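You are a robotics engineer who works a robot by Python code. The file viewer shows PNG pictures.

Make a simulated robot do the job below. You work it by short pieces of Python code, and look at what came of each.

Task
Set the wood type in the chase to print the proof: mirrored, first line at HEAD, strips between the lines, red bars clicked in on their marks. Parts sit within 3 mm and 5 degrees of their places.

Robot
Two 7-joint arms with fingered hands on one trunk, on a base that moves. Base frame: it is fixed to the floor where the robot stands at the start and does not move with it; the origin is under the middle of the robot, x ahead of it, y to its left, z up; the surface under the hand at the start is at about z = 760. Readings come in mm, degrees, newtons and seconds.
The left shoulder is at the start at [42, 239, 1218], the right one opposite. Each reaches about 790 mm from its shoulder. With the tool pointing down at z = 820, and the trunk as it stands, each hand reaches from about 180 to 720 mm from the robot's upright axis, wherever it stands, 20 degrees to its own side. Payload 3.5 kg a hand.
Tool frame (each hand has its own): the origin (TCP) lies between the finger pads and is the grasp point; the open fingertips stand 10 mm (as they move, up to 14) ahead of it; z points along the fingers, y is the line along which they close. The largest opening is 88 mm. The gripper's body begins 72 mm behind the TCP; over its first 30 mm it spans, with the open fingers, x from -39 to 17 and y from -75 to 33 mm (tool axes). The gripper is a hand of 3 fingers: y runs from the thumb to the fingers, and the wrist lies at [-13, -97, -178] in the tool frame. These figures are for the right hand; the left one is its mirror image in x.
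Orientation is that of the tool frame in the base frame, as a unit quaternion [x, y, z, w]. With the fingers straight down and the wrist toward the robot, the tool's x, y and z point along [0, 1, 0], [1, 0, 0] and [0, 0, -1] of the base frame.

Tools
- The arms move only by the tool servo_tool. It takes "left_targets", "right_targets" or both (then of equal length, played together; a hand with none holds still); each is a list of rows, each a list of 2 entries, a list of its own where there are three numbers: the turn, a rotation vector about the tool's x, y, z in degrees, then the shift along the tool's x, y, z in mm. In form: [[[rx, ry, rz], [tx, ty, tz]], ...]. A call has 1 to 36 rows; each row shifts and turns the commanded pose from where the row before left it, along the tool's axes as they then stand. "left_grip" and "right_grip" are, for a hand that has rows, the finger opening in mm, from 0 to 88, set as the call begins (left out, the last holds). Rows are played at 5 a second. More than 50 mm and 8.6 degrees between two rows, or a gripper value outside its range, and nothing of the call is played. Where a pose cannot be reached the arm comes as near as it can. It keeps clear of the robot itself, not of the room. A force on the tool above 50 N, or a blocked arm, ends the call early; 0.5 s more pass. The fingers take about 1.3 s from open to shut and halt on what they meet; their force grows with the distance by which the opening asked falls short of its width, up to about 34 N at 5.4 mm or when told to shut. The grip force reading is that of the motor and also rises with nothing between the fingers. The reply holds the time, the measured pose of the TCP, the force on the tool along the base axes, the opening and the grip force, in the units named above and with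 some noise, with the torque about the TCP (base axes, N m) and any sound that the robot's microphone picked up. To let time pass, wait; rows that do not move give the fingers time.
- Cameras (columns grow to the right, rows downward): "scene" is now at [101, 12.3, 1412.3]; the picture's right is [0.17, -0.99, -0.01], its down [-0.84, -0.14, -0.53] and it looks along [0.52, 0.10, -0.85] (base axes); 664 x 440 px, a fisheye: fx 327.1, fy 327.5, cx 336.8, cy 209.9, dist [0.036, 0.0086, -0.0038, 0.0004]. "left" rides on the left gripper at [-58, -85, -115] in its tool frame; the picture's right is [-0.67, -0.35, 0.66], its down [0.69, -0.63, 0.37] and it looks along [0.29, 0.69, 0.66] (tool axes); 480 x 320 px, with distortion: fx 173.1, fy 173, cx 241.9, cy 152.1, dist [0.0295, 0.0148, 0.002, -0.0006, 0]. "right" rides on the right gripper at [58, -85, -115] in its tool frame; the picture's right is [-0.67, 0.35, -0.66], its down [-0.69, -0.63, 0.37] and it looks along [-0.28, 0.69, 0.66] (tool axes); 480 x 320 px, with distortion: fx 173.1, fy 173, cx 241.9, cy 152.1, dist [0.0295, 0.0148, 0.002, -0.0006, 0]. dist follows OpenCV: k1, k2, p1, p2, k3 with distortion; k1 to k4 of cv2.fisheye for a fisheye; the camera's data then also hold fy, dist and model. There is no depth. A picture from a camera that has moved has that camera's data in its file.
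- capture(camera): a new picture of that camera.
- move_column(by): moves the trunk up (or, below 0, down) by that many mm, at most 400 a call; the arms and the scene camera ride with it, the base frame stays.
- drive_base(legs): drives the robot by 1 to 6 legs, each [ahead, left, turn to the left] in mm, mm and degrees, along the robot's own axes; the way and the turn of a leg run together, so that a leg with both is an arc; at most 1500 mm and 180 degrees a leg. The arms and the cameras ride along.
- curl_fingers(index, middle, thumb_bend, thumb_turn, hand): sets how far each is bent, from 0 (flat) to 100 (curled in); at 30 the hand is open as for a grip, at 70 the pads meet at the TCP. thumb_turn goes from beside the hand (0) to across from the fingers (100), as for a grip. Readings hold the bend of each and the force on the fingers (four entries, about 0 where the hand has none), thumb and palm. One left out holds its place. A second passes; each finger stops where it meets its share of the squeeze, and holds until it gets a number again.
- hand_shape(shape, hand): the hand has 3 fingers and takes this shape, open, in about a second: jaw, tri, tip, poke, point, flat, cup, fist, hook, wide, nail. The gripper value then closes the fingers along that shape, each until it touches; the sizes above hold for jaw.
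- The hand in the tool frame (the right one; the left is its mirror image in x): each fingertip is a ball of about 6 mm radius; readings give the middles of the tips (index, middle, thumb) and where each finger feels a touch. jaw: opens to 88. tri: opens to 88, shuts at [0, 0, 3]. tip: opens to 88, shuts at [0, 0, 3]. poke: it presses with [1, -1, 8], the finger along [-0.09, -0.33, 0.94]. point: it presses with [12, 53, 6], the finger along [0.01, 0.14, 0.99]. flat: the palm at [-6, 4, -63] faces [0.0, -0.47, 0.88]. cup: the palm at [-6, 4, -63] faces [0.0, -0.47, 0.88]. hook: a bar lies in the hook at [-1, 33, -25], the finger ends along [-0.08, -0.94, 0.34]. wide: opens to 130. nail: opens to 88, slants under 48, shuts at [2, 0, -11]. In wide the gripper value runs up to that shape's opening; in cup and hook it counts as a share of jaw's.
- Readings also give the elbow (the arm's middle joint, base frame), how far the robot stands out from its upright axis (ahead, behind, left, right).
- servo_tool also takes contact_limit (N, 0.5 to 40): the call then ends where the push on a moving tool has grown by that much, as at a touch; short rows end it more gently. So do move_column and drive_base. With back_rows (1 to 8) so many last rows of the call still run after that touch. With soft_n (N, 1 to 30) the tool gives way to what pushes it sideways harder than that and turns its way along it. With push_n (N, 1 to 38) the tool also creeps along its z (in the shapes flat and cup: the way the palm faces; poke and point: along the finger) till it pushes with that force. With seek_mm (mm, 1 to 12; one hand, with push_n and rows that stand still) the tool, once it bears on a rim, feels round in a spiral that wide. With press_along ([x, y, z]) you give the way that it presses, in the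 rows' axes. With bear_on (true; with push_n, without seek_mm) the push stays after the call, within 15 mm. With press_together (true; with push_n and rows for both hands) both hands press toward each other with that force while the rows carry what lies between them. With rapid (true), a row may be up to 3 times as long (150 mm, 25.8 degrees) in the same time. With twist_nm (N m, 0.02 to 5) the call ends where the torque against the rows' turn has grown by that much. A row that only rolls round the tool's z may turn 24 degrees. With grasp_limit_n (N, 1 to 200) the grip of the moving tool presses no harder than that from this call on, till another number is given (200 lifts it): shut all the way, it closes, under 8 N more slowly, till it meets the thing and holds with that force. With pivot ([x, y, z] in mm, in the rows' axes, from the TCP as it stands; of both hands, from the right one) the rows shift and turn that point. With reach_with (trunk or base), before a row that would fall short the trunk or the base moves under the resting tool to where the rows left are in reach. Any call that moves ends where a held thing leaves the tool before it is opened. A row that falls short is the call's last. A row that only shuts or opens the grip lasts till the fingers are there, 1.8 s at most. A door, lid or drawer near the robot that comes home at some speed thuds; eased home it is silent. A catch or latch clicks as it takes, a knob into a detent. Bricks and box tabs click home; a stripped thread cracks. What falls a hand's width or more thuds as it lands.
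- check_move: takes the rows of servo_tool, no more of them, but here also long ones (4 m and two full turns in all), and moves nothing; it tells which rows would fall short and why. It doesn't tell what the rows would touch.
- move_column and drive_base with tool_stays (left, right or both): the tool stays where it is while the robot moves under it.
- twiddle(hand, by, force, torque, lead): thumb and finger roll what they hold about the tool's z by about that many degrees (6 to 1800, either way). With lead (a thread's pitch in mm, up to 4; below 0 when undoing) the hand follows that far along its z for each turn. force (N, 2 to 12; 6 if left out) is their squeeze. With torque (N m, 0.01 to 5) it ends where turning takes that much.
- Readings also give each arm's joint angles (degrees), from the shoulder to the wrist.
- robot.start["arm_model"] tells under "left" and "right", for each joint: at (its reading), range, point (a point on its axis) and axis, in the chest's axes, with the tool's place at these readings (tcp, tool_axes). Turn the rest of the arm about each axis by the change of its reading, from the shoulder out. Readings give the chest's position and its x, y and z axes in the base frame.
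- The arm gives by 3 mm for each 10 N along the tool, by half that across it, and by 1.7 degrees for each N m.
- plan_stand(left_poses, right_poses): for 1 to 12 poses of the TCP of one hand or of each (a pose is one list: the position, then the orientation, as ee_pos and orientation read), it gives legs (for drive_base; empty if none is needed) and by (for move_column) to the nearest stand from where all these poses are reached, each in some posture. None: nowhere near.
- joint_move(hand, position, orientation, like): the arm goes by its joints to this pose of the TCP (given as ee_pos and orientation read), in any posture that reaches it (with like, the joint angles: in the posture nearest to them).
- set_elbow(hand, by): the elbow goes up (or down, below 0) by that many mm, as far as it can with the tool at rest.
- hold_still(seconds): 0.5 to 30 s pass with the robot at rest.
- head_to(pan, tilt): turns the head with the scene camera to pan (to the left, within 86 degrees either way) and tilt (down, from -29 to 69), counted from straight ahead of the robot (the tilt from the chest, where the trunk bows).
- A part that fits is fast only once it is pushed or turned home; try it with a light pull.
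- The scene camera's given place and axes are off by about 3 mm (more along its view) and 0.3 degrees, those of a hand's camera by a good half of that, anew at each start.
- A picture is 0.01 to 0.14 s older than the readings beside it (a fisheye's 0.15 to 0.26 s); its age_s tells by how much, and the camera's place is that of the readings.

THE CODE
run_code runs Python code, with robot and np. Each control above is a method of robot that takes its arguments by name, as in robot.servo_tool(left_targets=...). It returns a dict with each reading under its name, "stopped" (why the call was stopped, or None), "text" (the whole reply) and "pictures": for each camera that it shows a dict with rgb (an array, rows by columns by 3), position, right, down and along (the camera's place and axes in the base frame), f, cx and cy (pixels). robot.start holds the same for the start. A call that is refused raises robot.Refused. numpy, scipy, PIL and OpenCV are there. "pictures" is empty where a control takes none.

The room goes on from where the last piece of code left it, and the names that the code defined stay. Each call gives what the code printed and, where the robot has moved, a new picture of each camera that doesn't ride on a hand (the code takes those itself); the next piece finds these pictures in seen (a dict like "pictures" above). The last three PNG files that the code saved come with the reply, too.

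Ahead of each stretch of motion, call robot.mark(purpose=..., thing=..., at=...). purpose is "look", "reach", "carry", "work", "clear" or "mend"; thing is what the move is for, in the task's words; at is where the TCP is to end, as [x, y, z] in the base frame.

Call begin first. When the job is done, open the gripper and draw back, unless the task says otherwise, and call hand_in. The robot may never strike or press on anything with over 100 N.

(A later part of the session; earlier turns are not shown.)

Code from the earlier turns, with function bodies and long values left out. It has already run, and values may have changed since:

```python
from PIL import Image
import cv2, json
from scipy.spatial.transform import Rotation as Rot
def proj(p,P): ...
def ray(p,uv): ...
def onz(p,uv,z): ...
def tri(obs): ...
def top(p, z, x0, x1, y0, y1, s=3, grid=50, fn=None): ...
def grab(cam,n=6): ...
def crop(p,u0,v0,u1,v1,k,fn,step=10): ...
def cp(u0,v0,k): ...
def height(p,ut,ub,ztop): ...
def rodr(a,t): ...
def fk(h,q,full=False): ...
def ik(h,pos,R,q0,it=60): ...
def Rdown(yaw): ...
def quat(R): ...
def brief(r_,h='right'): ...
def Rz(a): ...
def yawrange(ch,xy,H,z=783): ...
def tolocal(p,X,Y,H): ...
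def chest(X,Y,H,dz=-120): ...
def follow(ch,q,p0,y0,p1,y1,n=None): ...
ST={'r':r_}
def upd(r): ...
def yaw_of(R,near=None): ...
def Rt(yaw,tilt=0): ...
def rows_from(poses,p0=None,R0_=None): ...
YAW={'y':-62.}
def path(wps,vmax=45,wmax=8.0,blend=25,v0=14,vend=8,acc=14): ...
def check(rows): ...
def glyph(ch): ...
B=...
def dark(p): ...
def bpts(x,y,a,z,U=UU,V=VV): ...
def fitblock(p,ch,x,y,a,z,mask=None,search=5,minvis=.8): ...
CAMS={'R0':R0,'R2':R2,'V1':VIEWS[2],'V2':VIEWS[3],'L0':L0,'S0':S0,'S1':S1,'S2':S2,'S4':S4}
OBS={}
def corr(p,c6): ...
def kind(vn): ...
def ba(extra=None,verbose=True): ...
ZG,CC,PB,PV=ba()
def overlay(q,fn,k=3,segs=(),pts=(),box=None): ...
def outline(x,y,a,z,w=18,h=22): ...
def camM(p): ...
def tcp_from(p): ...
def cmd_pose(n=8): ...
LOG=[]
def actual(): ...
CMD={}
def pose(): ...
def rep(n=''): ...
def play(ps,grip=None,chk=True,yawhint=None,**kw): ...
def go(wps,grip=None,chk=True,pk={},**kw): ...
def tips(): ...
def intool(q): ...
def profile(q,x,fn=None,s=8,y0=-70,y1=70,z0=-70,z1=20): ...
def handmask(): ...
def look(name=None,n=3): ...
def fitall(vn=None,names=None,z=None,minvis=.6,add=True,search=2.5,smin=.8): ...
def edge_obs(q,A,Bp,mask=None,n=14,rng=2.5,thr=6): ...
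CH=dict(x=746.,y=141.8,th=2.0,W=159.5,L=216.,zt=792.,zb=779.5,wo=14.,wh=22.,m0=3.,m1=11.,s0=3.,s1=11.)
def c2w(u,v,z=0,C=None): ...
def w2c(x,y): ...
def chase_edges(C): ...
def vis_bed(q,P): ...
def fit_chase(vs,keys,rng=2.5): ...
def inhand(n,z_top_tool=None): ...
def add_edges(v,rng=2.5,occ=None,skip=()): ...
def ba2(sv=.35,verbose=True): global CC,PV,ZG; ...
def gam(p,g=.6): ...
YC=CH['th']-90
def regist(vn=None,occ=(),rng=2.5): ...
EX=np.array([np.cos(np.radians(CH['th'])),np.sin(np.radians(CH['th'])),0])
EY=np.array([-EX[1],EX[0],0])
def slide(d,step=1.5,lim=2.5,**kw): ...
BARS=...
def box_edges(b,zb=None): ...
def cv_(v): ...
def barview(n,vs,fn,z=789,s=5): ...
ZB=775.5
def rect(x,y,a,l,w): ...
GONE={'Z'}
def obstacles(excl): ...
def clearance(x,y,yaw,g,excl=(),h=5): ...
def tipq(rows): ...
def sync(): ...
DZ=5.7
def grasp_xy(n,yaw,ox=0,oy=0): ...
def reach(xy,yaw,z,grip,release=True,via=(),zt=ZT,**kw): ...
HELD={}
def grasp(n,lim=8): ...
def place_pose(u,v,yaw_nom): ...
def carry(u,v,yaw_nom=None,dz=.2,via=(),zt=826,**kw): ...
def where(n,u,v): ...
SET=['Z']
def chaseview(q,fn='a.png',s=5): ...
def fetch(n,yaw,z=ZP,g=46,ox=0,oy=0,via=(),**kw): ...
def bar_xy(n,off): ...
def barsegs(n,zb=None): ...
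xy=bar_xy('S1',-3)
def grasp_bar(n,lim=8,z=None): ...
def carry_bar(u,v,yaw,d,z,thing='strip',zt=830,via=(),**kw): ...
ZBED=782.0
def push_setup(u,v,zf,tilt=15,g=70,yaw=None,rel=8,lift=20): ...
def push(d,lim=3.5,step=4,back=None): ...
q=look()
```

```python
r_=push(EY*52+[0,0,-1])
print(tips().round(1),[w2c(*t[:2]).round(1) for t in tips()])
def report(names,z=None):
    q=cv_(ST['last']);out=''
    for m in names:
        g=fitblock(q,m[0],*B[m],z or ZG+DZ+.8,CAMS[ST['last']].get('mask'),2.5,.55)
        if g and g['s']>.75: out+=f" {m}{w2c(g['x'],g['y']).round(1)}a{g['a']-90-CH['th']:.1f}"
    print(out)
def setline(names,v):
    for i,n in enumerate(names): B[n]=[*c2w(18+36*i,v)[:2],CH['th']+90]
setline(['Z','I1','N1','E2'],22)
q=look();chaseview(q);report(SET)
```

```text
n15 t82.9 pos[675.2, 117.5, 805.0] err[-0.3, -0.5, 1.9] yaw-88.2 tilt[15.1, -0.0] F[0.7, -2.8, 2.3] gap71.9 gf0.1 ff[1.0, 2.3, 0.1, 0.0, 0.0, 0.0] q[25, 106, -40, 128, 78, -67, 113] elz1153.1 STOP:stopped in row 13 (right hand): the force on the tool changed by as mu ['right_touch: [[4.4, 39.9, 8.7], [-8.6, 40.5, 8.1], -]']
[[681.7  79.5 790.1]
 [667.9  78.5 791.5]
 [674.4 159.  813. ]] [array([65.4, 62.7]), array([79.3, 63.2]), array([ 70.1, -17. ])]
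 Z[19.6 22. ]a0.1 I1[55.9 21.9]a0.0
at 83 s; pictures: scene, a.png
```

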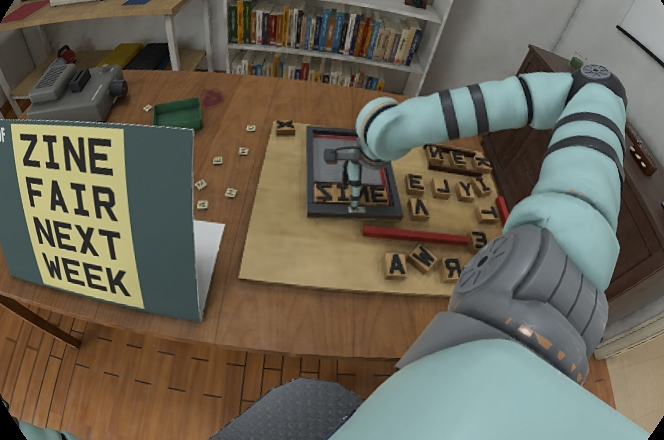

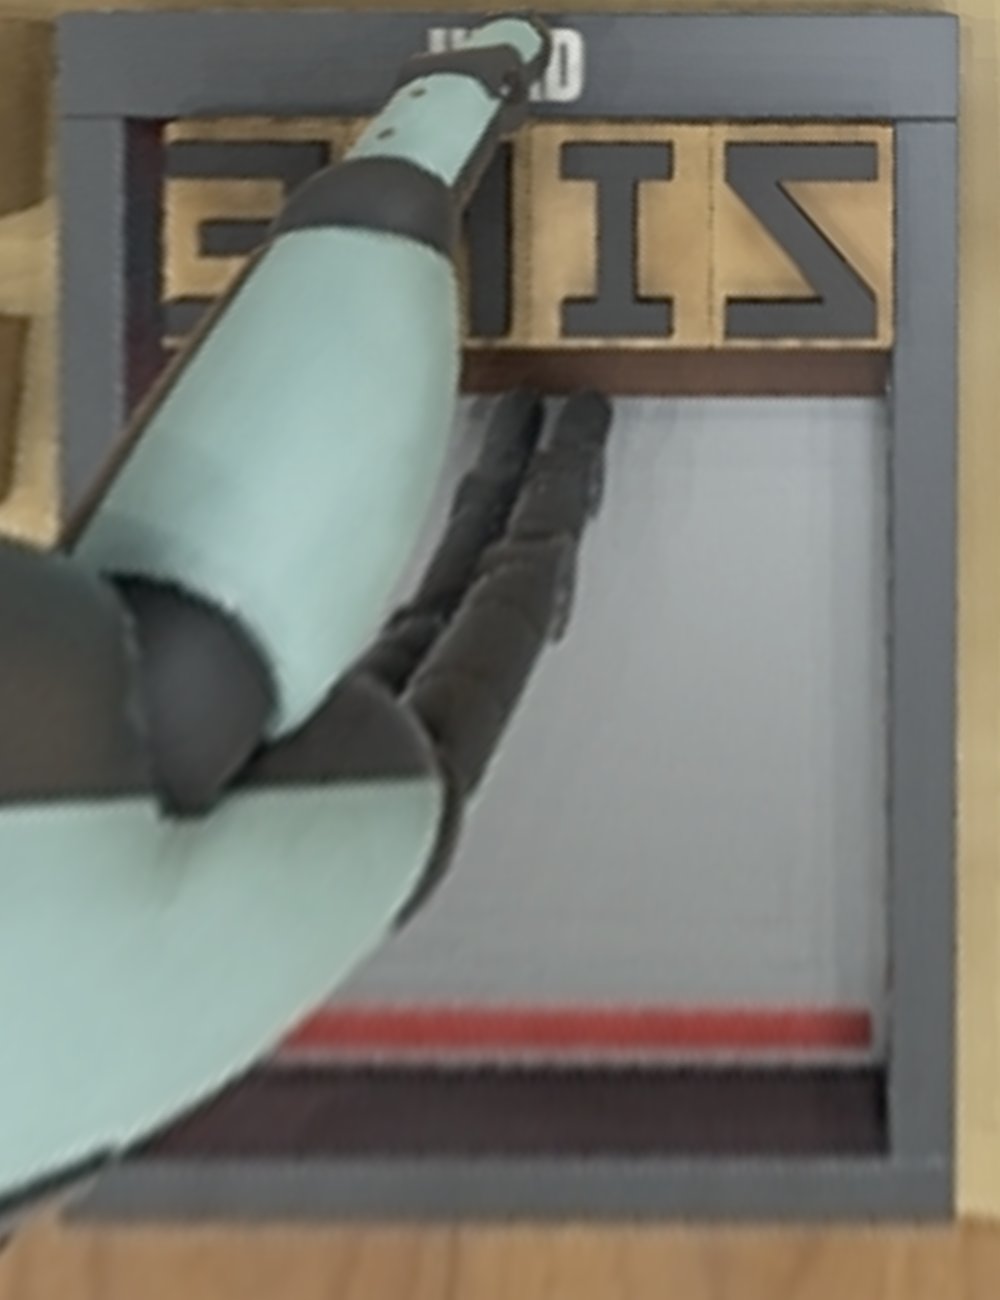

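```python
q=cv_(ST['last'])
def cbox(u0,u1,v0,v1,z0,z1):
    P=[c2w(u0,v0,z1),c2w(u1,v0,z1),c2w(u1,v1,z1),c2w(u0,v1,z1),c2w(u0,v0,z1)];return [P]
crop(gam(q),170,80,290,190,11,'r.png')
overlay(gam(q),'l.png',k=11,segs=cbox(0,144,44,58,0,790)+cbox(0,144,0,44,0,798),box=(170,80,290,190))
s_=corr(grab('scene',5),CC[2]);crop(gam(s_),300,150,400,220,13,'a.png')
print(ST['r']['right_fingertips'])
```

```text
[[5.4, 40.8, 4.4], [-8.5, 41.0, 2.9], [0.5, -42.1, 3.0]]
at 83 s; pictures: r.png, l.png, a.png
```

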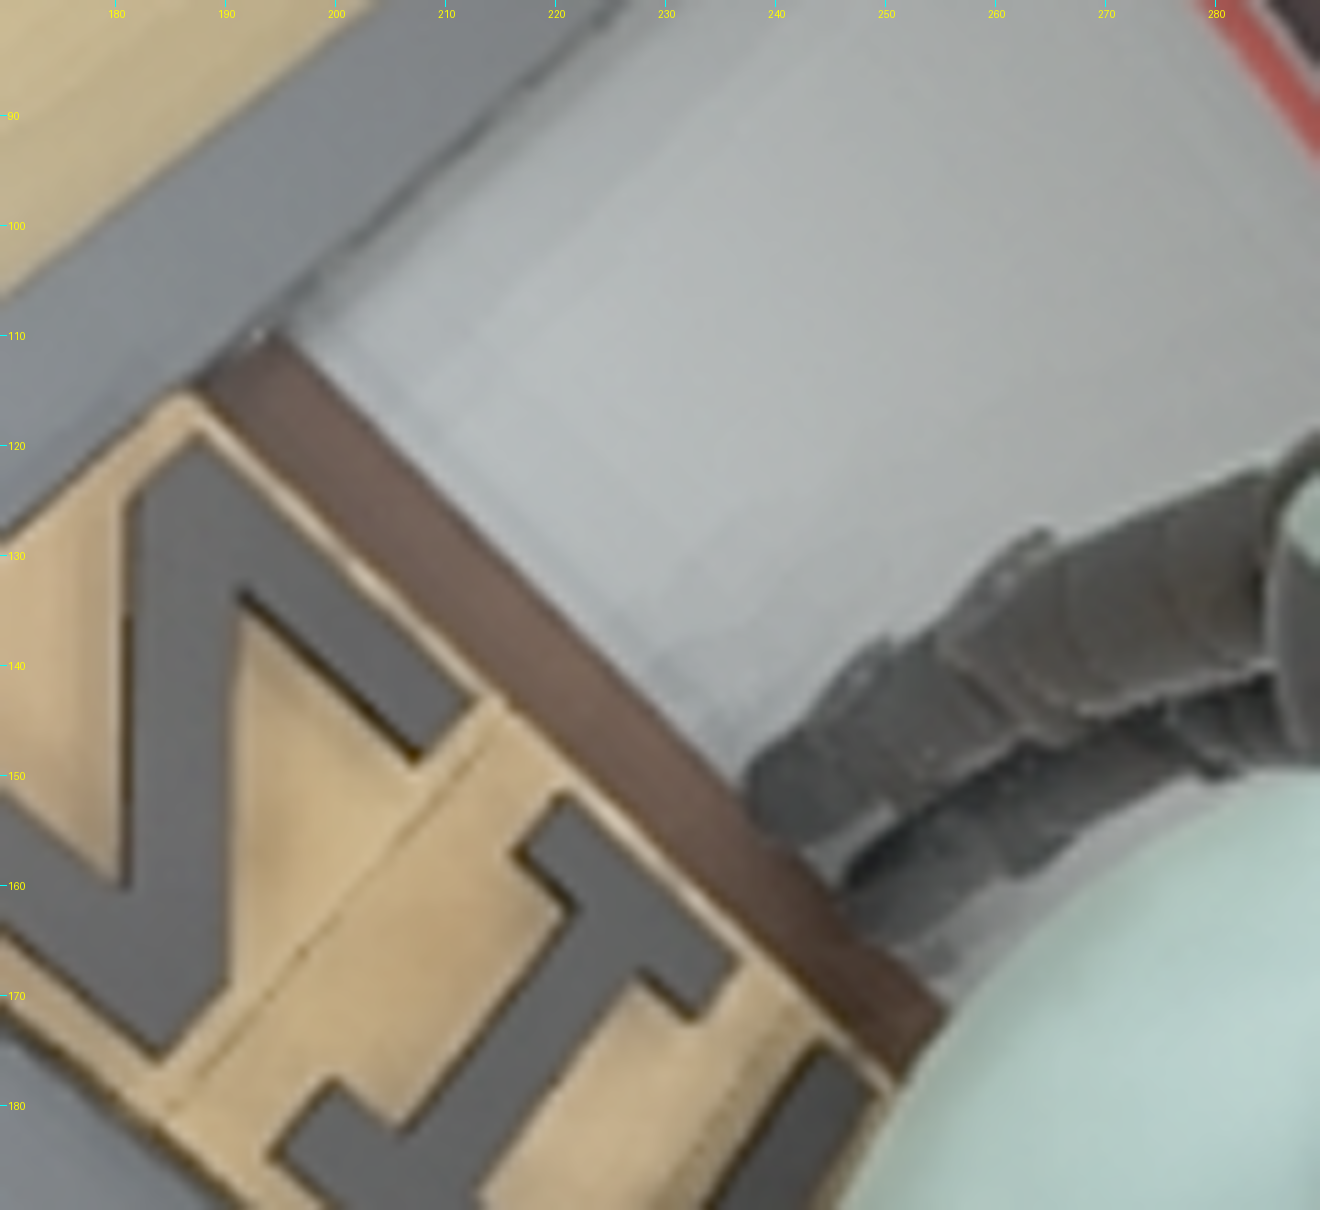

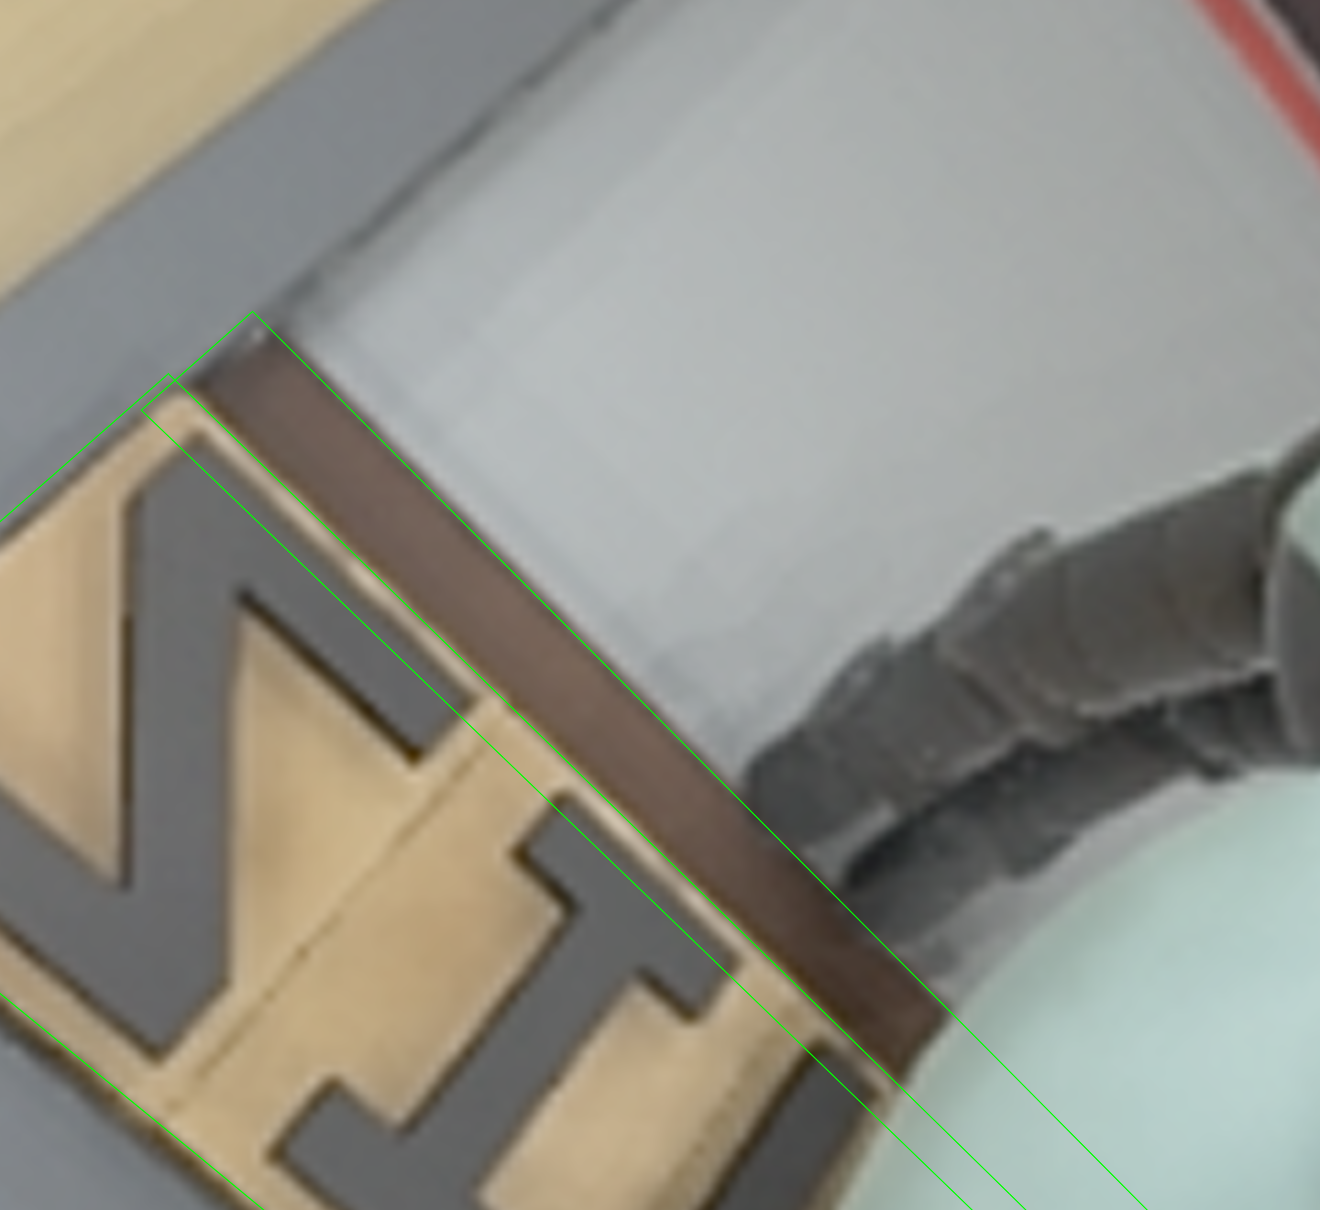

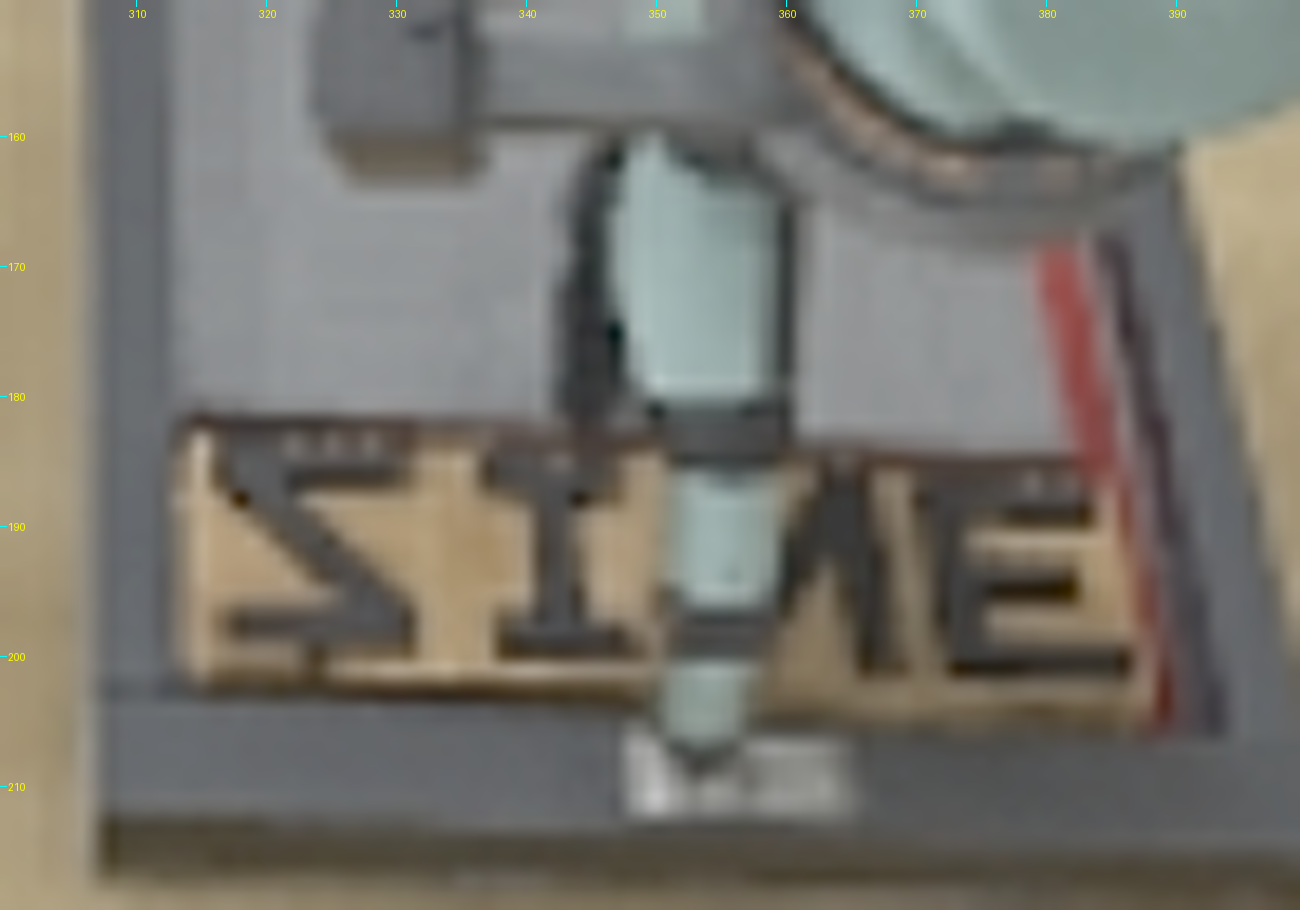

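```python
print('reading - camera',np.mean([l[2]-l[0] for l in LOG],0).round(2),np.std([l[2]-l[0] for l in LOG],0).round(2),(LOG[-1][2]).round(1),LOG[-2][2].round(1),CMD['p'].round(1))
print('rot',np.degrees(np.mean([Rot.from_matrix(l[1].T@l[3]).as_rotvec() for l in LOG],0)).round(2))
print([(v,tcp_from(CAMS[v])[0].round().tolist()) for v in CAMS if v[0]=='V'])
def add_edges2(v,rng=2.5,occ=()):
    c=CAMS[v]['position'];u,w=w2c(c[0],c[1]);sk=[]
    if u<-10: sk.append('o_far')
    if u>CH['W']+10: sk.append('o_near')
    if w<-15: sk.append('o_head')
    if w>CH['L']+10: sk.append('o_foot')
    add_edges(v,rng,occ=list(occ),skip=sk)
def cocc(u0,u1,v0,v1):
    c=c2w((u0+u1)/2,(v0+v1)/2);return (c[0],c[1],CH['th']+90,798.,(u1-u0)/2,(v1-v0)/2)
OCC={'V10':[cocc(0,36,19,63)],'V12':[cocc(0,72,19,64)],'V15':[cocc(0,108,19,64)],'V16':[cocc(0,108,19,64)],'V18':[cocc(0,145,19,64)],'V21':[cocc(0,145,19,95)],'V22':[cocc(0,145,19,95)],'V23':[cocc(0,145,0,58)]}
for k in [k for k in OBS if k[1] in ('Z',) and k[0] not in ('R0','L0','V2','V3','S1')]: del OBS[k]
for v in OCC: add_edges2(v,3,OCC[v])
for v in ['R0','V1','V2','L0','R2']: add_edges2(v,1.3)
ba2(.8)
for v in OCC: add_edges2(v,1.5,OCC[v])
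ba2(.8)
```

```text
reading - camera [ 0.17  0.5  -0.1 ] [0.93 1.04 0.71] [676.4 117.6 804.7] [677.3  77.  804.8] [675.5 118.  803.1]
rot [-0.1   0.02 -0.03]
[('V1', [537.0, 288.0, 902.0]), ('V2', [755.0, 94.0, 902.0]), ('V3', [820.0, -21.0, 815.0]), ('V4', [822.0, -22.0, 795.0]), ('V5', [821.0, -19.0, 791.0]), ('V6', [820.0, -19.0, 792.0]), ('V7', [727.0, 104.0, 812.0]), ('V8', [724.0, 102.0, 798.0]), ('V9', [730.0, 104.0, 798.0]), ('V10', [468.0, 139.0, 791.0]), ('V11', [468.0, 139.0, 791.0]), ('V12', [692.0, 102.0, 797.0]), ('V13', [362.0, 197.0, 790.0]), ('V14', [362.0, 197.0, 790.0]), ('V15', [656.0, 100.0, 798.0]), ('V16', [510.0, -36.0, 790.0]), ('V17', [510.0, -36.0, 790.0]), ('V18', [622.0, 98.0, 796.0]), ('V19', [560.0, 304.0, 824.0]), ('V20', [561.0, 303.0, 788.0]), ('V21', [679.0, 52.0, 795.0]), ('V22', [678.0, 78.0, 806.0]), ('V23', [675.0, 118.0, 805.0])]
z 792.56 cost 125.1 1382
[[0.92, 1.63, -3.17, 0.05, -0.01, 0.0], [1.12, -0.73, -0.95, -0.0, -0.01, -0.05], [0.51, 3.64, 6.05, -0.18, 0.21, 0.02]] [0.59 0.49 0.61 0.06 0.06 0.07]
{'L0': [-0.1, -0.4, 0.1], 'R0': [-0.4, -0.0, -0.4], 'R2': [-0.2, 0.2, 0.2], 'S0': [0.1, 0.1, 0.0], 'S1': [0.3, 0.5, -0.5], 'S2': [-0.1, 0.1, -0.0], 'S4': [-0.0, 0.5, 0.2], 'V1': [0.4, -0.3, -0.0], 'V10': [-0.3, -0.2, 0.3], 'V12': [0.5, -0.3, 0.5], 'V13': [0.2, 0.4, 0.5], 'V15': [0.1, -0.3, -0.2], 'V16': [-0.4, -0.2, 0.4], 'V18': [0.2, 1.2, 0.7], 'V19': [0.3, -0.3, 0.2], 'V2': [0.4, -0.0, 0.3], 'V21': [0.2, -0.0, -0.1], 'V22': [0.1, -0.2, -0.8], 'V23': [0.4, -0.1, 0.0], 'V3': [0.6, 0.2, -0.3], 'V7': [-1.4, -0.3, 0.1], 'V8': [-1.3, -0.2, -1.2]}
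{'x': 744.37, 'y': 144.56, 'th': 1.97, 'W': 159.5, 'L': 216.34, 'zt': 791.82, 'zb': 778.83, 'wo': 13.87, 'wh': 21.49, 'm0': -0.48, 'm1': 11.78, 's0': 3.21, 's1': 11.17}
z 792.59 cost 101.1 1371
[[0.92, 1.62, -3.18, 0.05, -0.0, 0.0], [1.12, -0.74, -0.96, -0.0, -0.01, -0.05], [0.51, 3.62, 6.05, -0.18, 0.21, 0.02]] [0.59 0.49 0.61 0.06 0.06 0.07]
{'L0': [-0.1, -0.4, 0.1], 'R0': [-0.4, -0.0, -0.4], 'R2': [-0.2, 0.2, 0.2], 'S0': [0.1, 0.1, 0.0], 'S1': [0.3, 0.5, -0.5], 'S2': [-0.1, 0.1, -0.0], 'S4': [-0.0, 0.5, 0.2], 'V1': [0.4, -0.3, -0.0], 'V10': [-0.3, -0.2, 0.3], 'V12': [0.4, 0.3, 0.5], 'V13': [0.2, 0.4, 0.5], 'V15': [0.1, -0.6, -0.3], 'V16': [-0.4, -0.2, 0.4], 'V18': [0.1, 1.1, 0.6], 'V19': [0.3, -0.3, 0.3], 'V2': [0.4, -0.1, 0.3], 'V21': [0.2, -0.1, -0.2], 'V22': [0.0, -0.4, -0.9], 'V23': [0.4, -0.1, 0.0], 'V3': [0.6, 0.1, -0.3], 'V7': [-1.4, -0.2, 0.1], 'V8': [-1.3, -0.2, -1.2]}
{'x': 744.43, 'y': 144.5, 'th': 1.95, 'W': 159.58, 'L': 216.33, 'zt': 791.84, 'zb': 778.84, 'wo': 13.79, 'wh': 21.6, 'm0': -0.48, 'm1': 11.82, 's0': 3.22, 's1': 11.22}
at 83 s; pictures: none, as the robot has not moved
```

```python
ZBED=779.0
robot.mark(purpose='mend',thing='strip',at=list(CMD['p']+[0,0,5]))
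P,R=pose()
ps=[(P-EY*2.5,R),(P-EY*5,R),(P-EY*5+[0,0,-1.5],R)]
play(ps)
r_=slide([0,0,-6],step=1.2,lim=2)
def ctips():
    T=CMD['p']+np.array(ST['r']['right_fingertips'])@CMD['R'].T
    return [np.r_[w2c(*t[:2]),t[2]].round(1).tolist() for t in T]
def ctouch():
    return [None if t is None else np.r_[w2c(*(CMD['p']+CMD['R']@t)[:2]),(CMD['p']+CMD['R']@t)[2]].round(1).tolist() for t in ST['r'].get('right_touch',[])]
print(ctips(),ctouch())
q=look();crop(gam(q),170,80,290,190,9,'r.png')
```

```text
n3 t83.8 pos[676.8, 114.6, 801.5] err[1.2, 1.6, -0.0] yaw-88.2 tilt[15.3, 0.0] F[0.0, 0.1, 0.5] gap72.5 gf0.1 ff[0.2, 0.5, 0.1, 0.0, 0.0, 0.1] q[25, 106, -40, 127, 78, -68, 112] elz1150.4  ['right_touch: [-, [-8.7, 36.7, 7.9], -]']
n5 t85.2 pos[675.4, 113.2, 799.5] err[-0.4, -0.1, 0.7] yaw-88.2 tilt[15.4, 0.0] F[0.2, 0.2, 0.0] gap72.6 gf0.0 ff[0.1, 0.3, 0.0, 0.1, 0.0, 0.0] q[25, 105, -40, 127, 78, -68, 112] elz1149.3 STOP:stopped in row 4 (right hand): the force on the tool changed by as muc 
[[64.3, 67.8, 784.5], [78.9, 67.6, 785.8], [69.1, -12.6, 806.9]] []
at 85 s; pictures: scene, r.png
```

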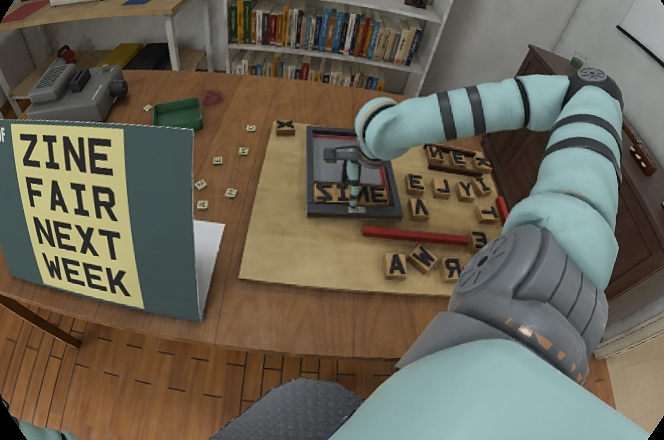

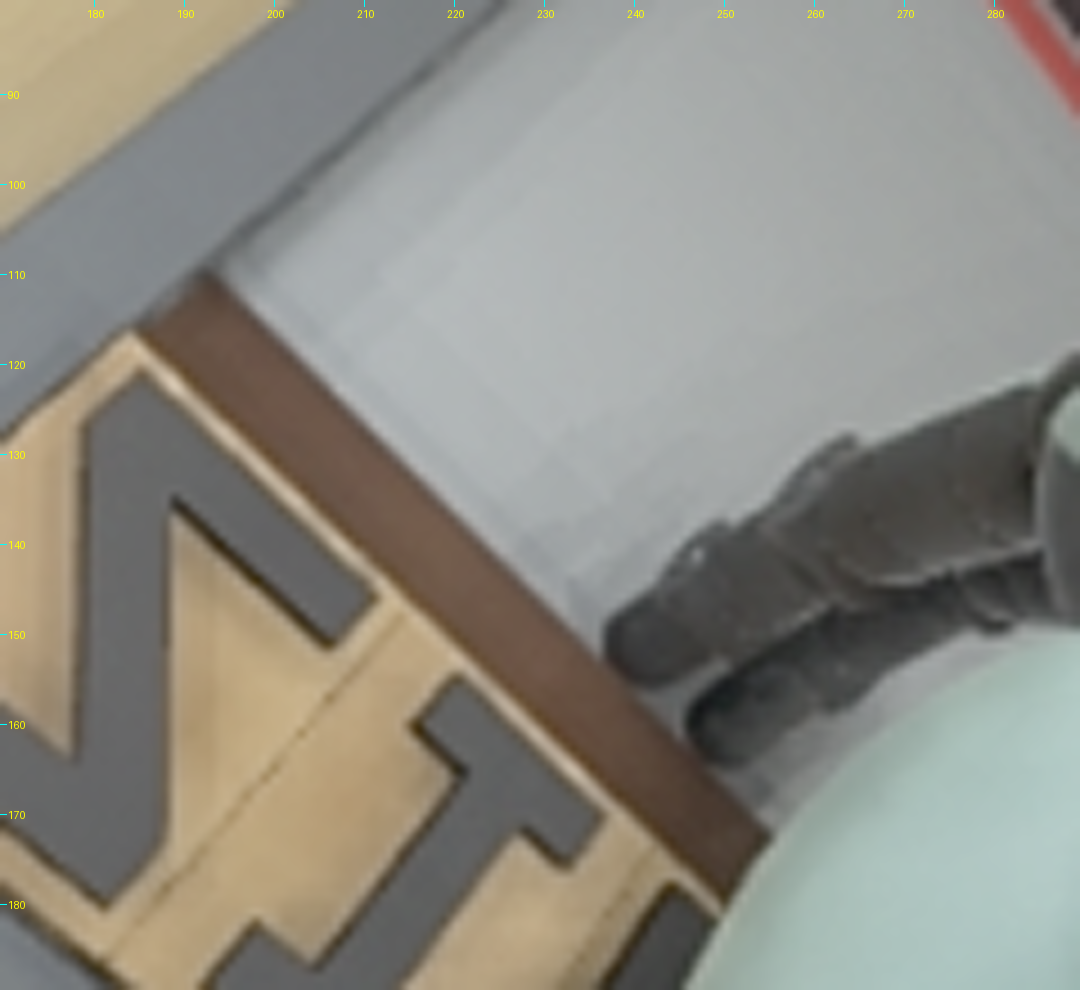

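```python
def sideview(v,P0,e,l0,l1,z0=765,z1=800,s=12):
    q=gam(cv_(v));L_,Z_=np.meshgrid(np.arange(l0,l1,1/s),np.arange(z1,z0,-1/s))
    P=np.array([P0[0],P0[1],0])+L_[...,None]*np.array([e[0],e[1],0])+Z_[...,None]*np.array([0,0,1.])
    uv=np.nan_to_num(proj(q,P),nan=-10).astype(np.float32);im=cv2.remap(q['rgb'],uv[...,0],uv[...,1],cv2.INTER_CUBIC)
    for z in range(z0,z1,5): cv2.line(im,(0,(z1-z)*s),(12,(z1-z)*s),(0,255,255));cv2.putText(im,str(z),(14,(z1-z)*s+4),0,.4,(255,255,0))
    return im
b=BARS['S2'];e=np.array([np.cos(np.radians(-3)),np.sin(np.radians(-3))]);n_=np.array([-e[1],e[0]])
i1=sideview('V13',np.array([b['x'],b['y']])+4*n_,e,0,90)
b=BARS['LB'];i2=sideview('V10',np.array([b['x'],b['y']])-7*n_,e,-120,-30)
b=BARS['S1'];i3=sideview('V19',np.array([b['x'],b['y']])-4*n_,e,-80,10)
x,y,a=B['L'];t=np.array([np.cos(np.radians(a)),np.sin(np.radians(a))]);i4=sideview('V13',np.array([x,y])-22*t,[-t[1],t[0]],-45,45)
b=BARS['LB'];i2=sideview('V13',np.array([b['x'],b['y']])+7*n_,e,-120,-30)
Image.fromarray(np.vstack([i1,i2,i3,i4])).save('a.png')
q=cv_(ST['last'])
for z in (787,798): print([w2c(*p_[:2]).round(1) for p_ in onz(q,[cp(170,80,9)(*a_) for a_ in [(208,268),(600,662),(770,830),(130,332),(720,905)]],z)])
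```

```text
[array([ 0.8, 59.9]), array([60. , 59.7]), array([89.6, 59.9]), array([ 0.4, 48.4]), array([89.1, 48.2])]
[array([ 1.7, 53.6]), array([56.5, 53.4]), array([83.9, 53.6]), array([ 1.3, 43. ]), array([83.5, 42.8])]
at 85 s; pictures: a.png
```

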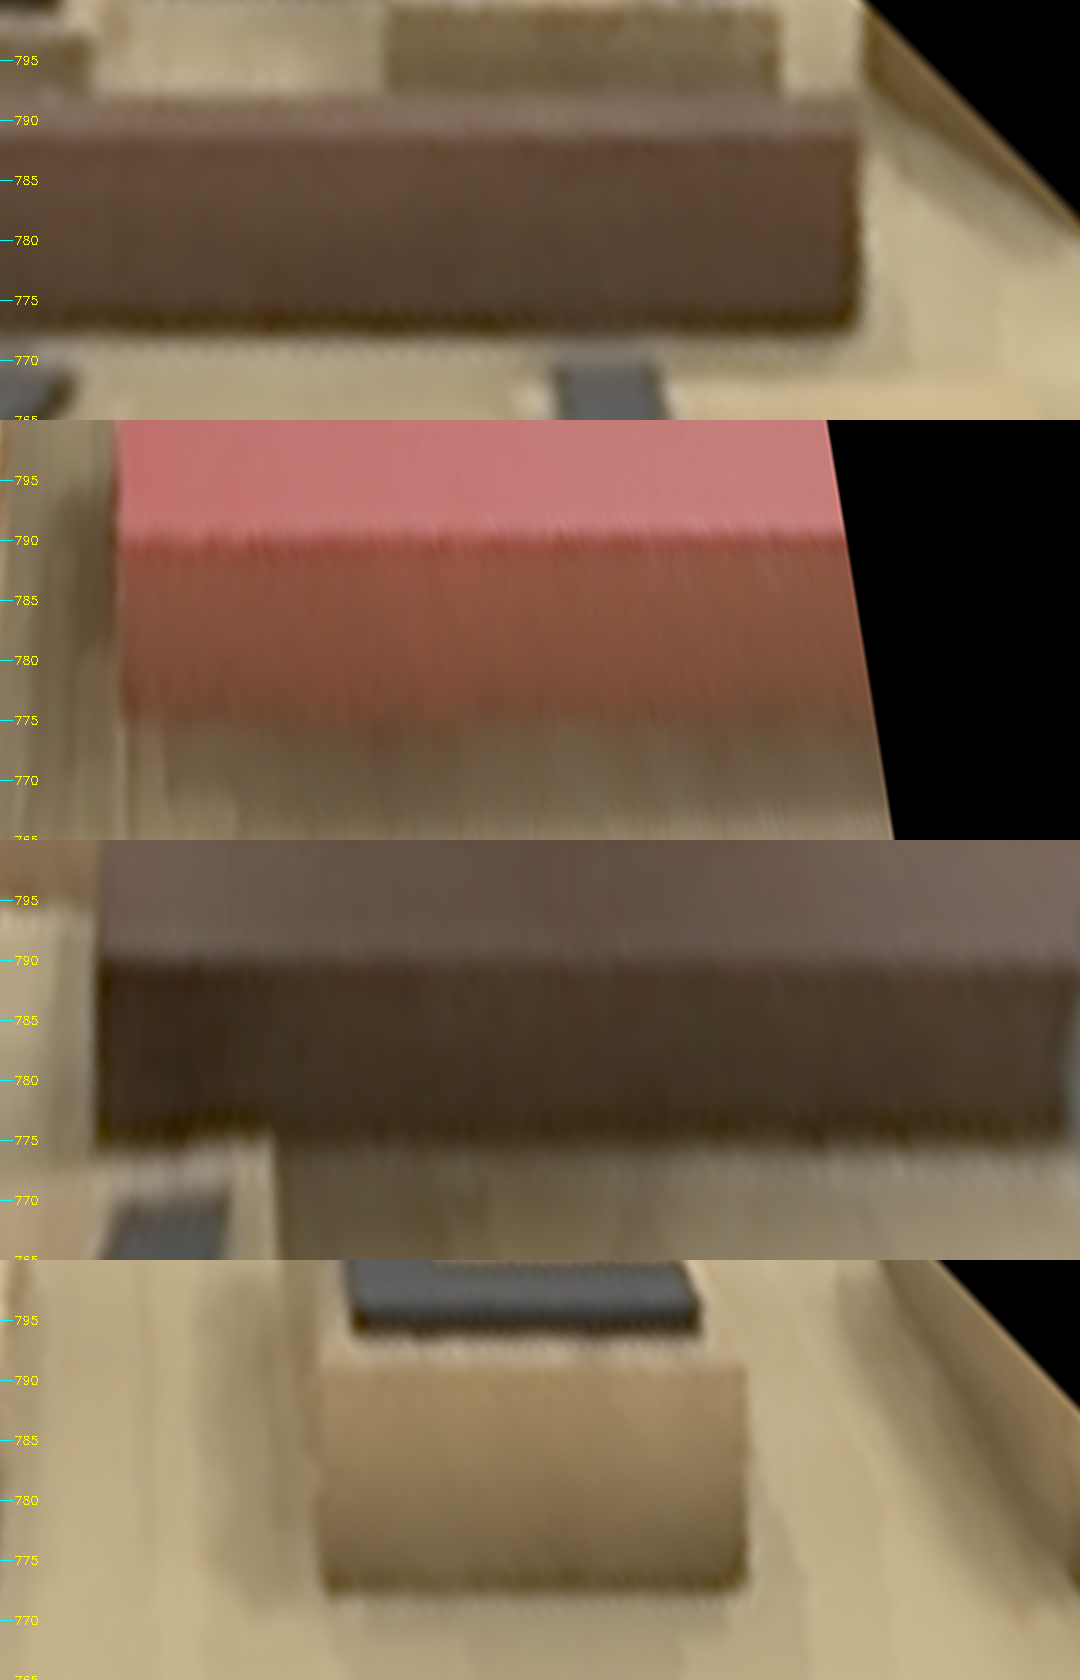

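```python
ZB=772.5;DZ=6.5
for n in ('S1','S2','S3'): BARS[n]['h']=16.3
for n in ('LB','SB'): BARS[n]['h']=17
P,R=pose();P0r=P+EY*3.2+[0,0,.7]
arc=lambda L_:[(P0r+EY*a_+[0,0,b_],R) for a_,b_ in L_]
r_=play([(P+EY*1.6+[0,0,.7],R),(P0r,R),(P0r,R)],contact_limit=7)
print(ctips(),ctouch())
```

```text
n3 t86.3 pos[676.4, 115.1, 800.8] err[0.7, -1.3, 1.2] yaw-88.0 tilt[15.1, 0.1] F[0.1, -3.2, 0.7] gap72.2 gf0.0 ff[1.4, 1.2, 0.1, 0.0, 0.0, 0.0] q[25, 106, -40, 128, 78, -68, 112] elz1148.8  ['right_touch: [[5.1, 38.0, 5.9], [-10.0, 37.9, 6.1], -]']
[[64.2, 65.1, 785.8], [79.1, 65.5, 785.8], [69.1, -15.8, 807.6]] [[64.5, 60.9, 784.1], [79.6, 60.7, 783.9], None]
at 86 s; pictures: scene
```

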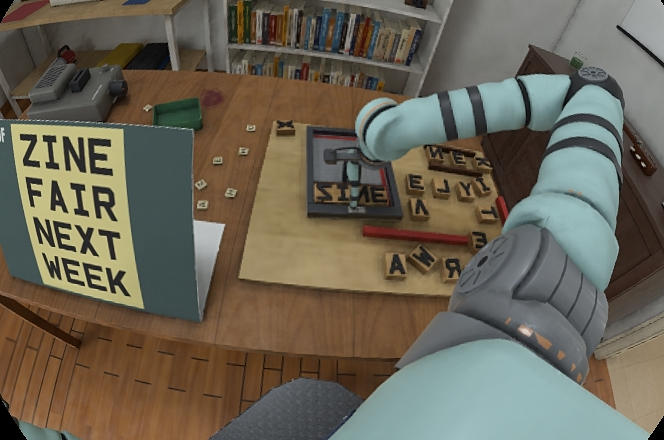

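```python
r_=play(arc([(0,1.8),(0,3.8),(.3,5.6),(.8,7.3),(1.4,8.8),(2.2,10.1)]),contact_limit=10)
print(ctips(),ctouch())
q=look();crop(gam(q),170,80,290,190,9,'r.png')
```

```text
n6 t87.9 pos[675.8, 117.5, 810.3] err[0.2, -1.2, 0.7] yaw-88.2 tilt[15.3, 0.0] F[-0.5, 0.7, 0.1] gap71.1 gf0.0 ff[0.0, 0.0, 0.0, 0.0, 0.0, 0.0] q[25, 108, -40, 129, 80, -67, 112] elz1164.8  
[[64.8, 62.4, 795.5], [79.5, 62.2, 795.7], [69.1, -18.0, 817.7]] []
at 88 s; pictures: scene, r.png
```

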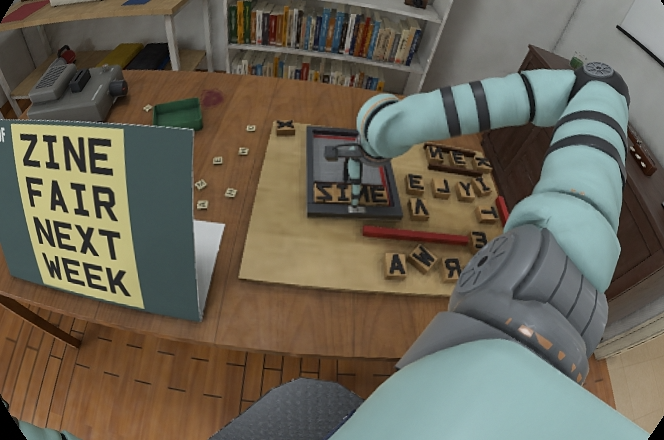

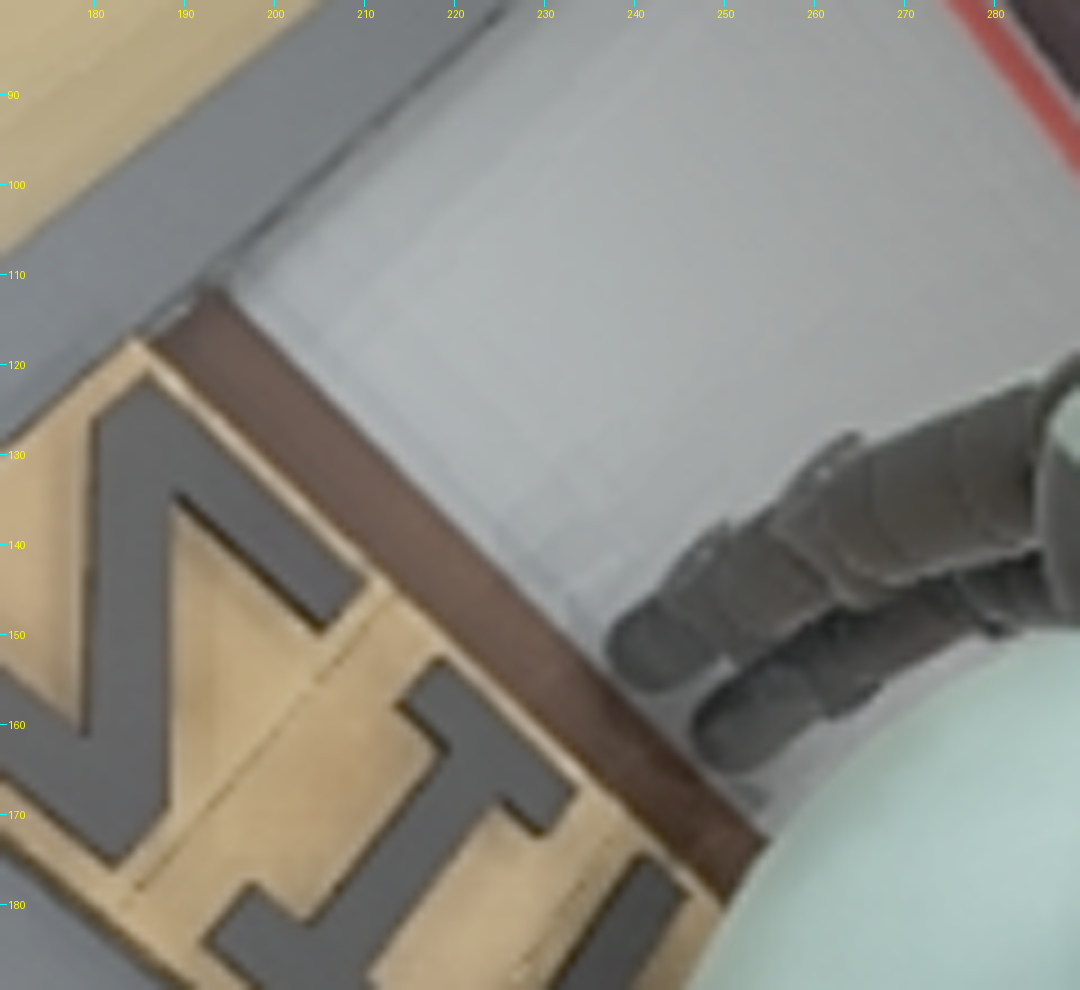

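```python
def vprofile(vn,u0,u1,z,v0=30,v1=75):
    q=cv_(vn);U,V=np.meshgrid(np.arange(u0,u1,.5),np.arange(v0,v1,.1))
    P=c2w(0,0,z)-U[...,None]*EX-V[...,None]*EY;uv=proj(q,P).astype(np.float32)
    I=cv2.remap(q['rgb'].astype(np.float32),uv[...,0],uv[...,1],cv2.INTER_CUBIC).mean(1)
    g=np.linalg.norm(I[6:]-I[:-6],axis=1);vs=V[3:-3,0]
    return [(round(vs[i],1),int(g[i])) for i in range(1,len(g)-1) if g[i]>g[i-1] and g[i]>=g[i+1] and g[i]>12 and g[i]==g[max(0,i-12):i+12].max()]
for vn in ['V23','V24','V25']:
    print(vn,'z798',vprofile(vn,34,42,798),'z787',vprofile(vn,34,42,787), w2c(*CAMS[vn]['position'][:2]).round(),CAMS[vn]['position'][2].round())
ims=[chaseview(cv_(v),None,s=5)[100:560] for v in ['V23','V24','V25']];Image.fromarray(np.vstack(ims)).save('a.png')
```

```text
V23 z798 [(np.float64(44.0), 67), (np.float64(54.2), 70)] z787 [(np.float64(38.7), 27), (np.float64(49.7), 61), (np.float64(60.6), 65)] [ 12. -27.] 938.0
V24 z798 [(np.float64(43.0), 79), (np.float64(53.8), 68)] z787 [(np.float64(37.6), 23), (np.float64(48.4), 75), (np.float64(60.0), 64)] [ 12. -22.] 933.0
V25 z798 [(np.float64(44.0), 67), (np.float64(54.8), 58)] z787 [(np.float64(39.1), 16), (np.float64(49.5), 59), (np.float64(61.0), 55)] [ 11. -27.] 944.0
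at 88 s; pictures: a.png
```

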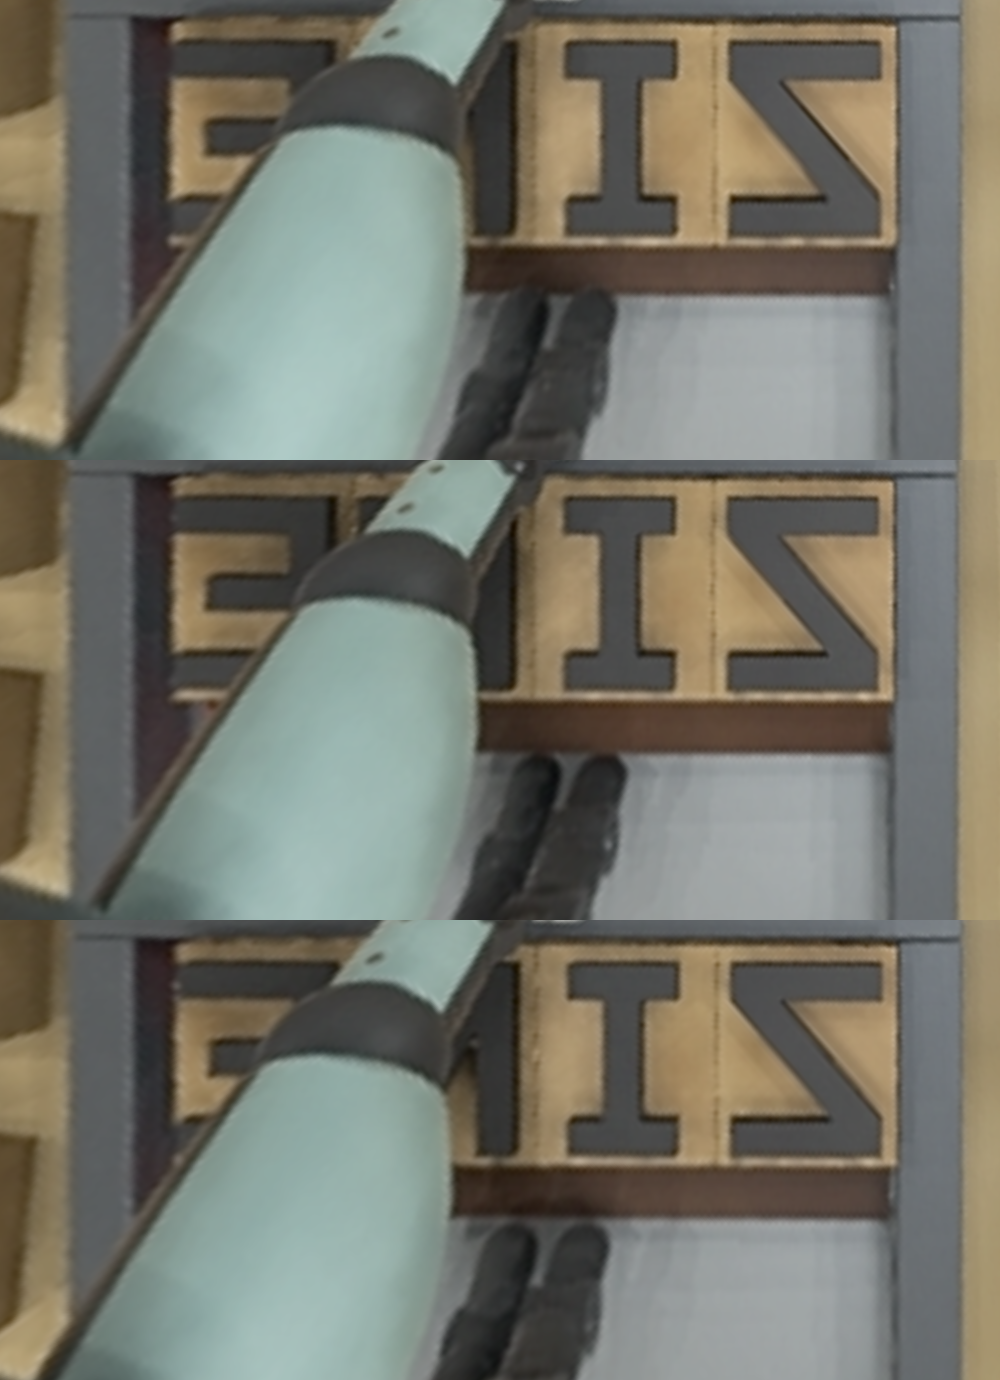

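```python
P,R=pose();Pb=P0r-EY*6
play([(P-EY*5+[0,0,-2],R),(Pb+[0,0,4],R),(Pb+[0,0,1],R)])
r_=slide([0,0,-5],step=1,lim=2.5)
print(ctips(),ctouch(),CMD['p'].round(1),P0r.round(1))
r_=slide(EY*8+[0,0,.3],step=1.3,lim=4.5)
print(ctips(),ctouch(),CMD['p'].round(1))
```

```text
n3 t88.8 pos[676.5, 110.5, 801.4] err[0.6, -0.0, 0.9] yaw-88.1 tilt[15.3, 0.1] F[0.6, 0.4, 0.0] gap71.1 gf0.0 ff[0.0, 0.0, 0.0, 0.1, 0.1, 0.0] q[25, 105, -40, 126, 79, -68, 111] elz1145.7  
n5 t90.2 pos[675.8, 110.4, 799.4] err[-0.3, 0.1, 0.5] yaw-88.1 tilt[15.2, 0.1] F[-0.3, -0.7, 0.7] gap71.1 gf0.0 ff[0.0, 0.1, 0.0, 0.0, 0.0, 0.0] q[25, 105, -40, 126, 78, -68, 111] elz1145.9 STOP:stopped in row 5 (right hand): the force on the tool changed by as muc 
[[64.7, 70.8, 784.7], [79.4, 70.6, 784.9], [69.0, -9.6, 806.9]] [] [676.  110.3 798.9] [675.7 116.5 799.6]
n7 t92.6 pos[674.9, 115.3, 799.4] err[-0.8, -1.5, 0.9] yaw-88.1 tilt[14.7, -0.1] F[0.2, -4.6, 2.0] gap72.3 gf0.0 ff[1.7, 3.4, 0.0, 0.0, 0.1, 0.0] q[25, 105, -40, 128, 77, -68, 113] elz1149.3 STOP:stopped in row 7 (right hand): the force on the tool changed by as muc ['right_touch: [[5.0, 37.8, 4.0], [-8.0, 40.7, 8.0], -]']
[[64.8, 64.3, 784.3], [78.4, 64.2, 784.7], [69.1, -16.1, 806.5]] [[64.6, 60.8, 784.9], [77.6, 62.6, 780.2], None] [675.7 116.8 798.5]
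at 93 s; pictures: scene
```

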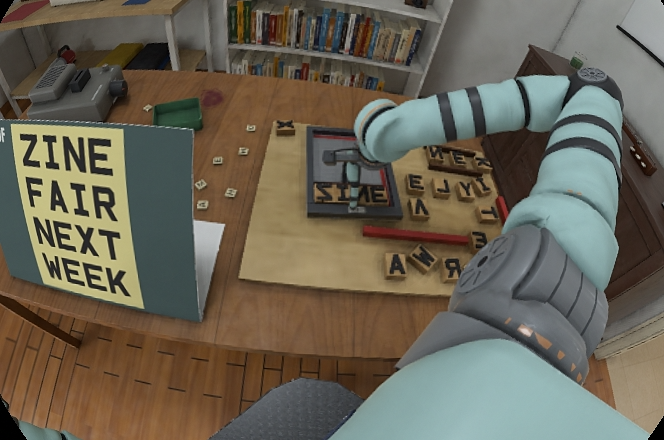

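```python
def roll(L_,f=4,ang=0):
    P,R=pose();d=EY*np.cos(np.radians(ang))+np.array([0,0,-np.sin(np.radians(ang))])
    r=play([(P+EY*a_+[0,0,b_],R) for a_,b_ in L_],push_n=f,press_along=(R.T@d).tolist())
    print(ctips(),ctouch(),CMD['p'].round(1))
    q=look();crop(gam(q),170,80,290,190,9,'r.png');print(vprofile(ST['last'],34,42,798))
roll([(0,1.5),(.1,3),(.3,4.5),(.6,6)])
```

```text
n4 t93.9 pos[677.8, 116.7, 805.3] err[1.4, -0.5, 1.0] yaw-88.2 tilt[14.9, -0.1] F[0.0, -3.5, 1.4] gap72.4 gf0.0 ff[2.1, 2.1, 0.1, 0.0, 0.1, 0.0] q[25, 106, -40, 128, 78, -68, 113] elz1152.1  ['right_touch: [[5.3, 38.1, 5.9], [-10.1, 38.6, 6.0], -]']
[[63.8, 63.7, 790.4], [78.6, 63.9, 790.4], [68.5, -16.4, 812.2]] [[63.6, 60.3, 788.7], [79.0, 60.7, 788.5], None] [676.4 117.2 804.2]
[(np.float64(43.1), 68), (np.float64(55.4), 52)]
at 94 s; pictures: scene, r.png
```

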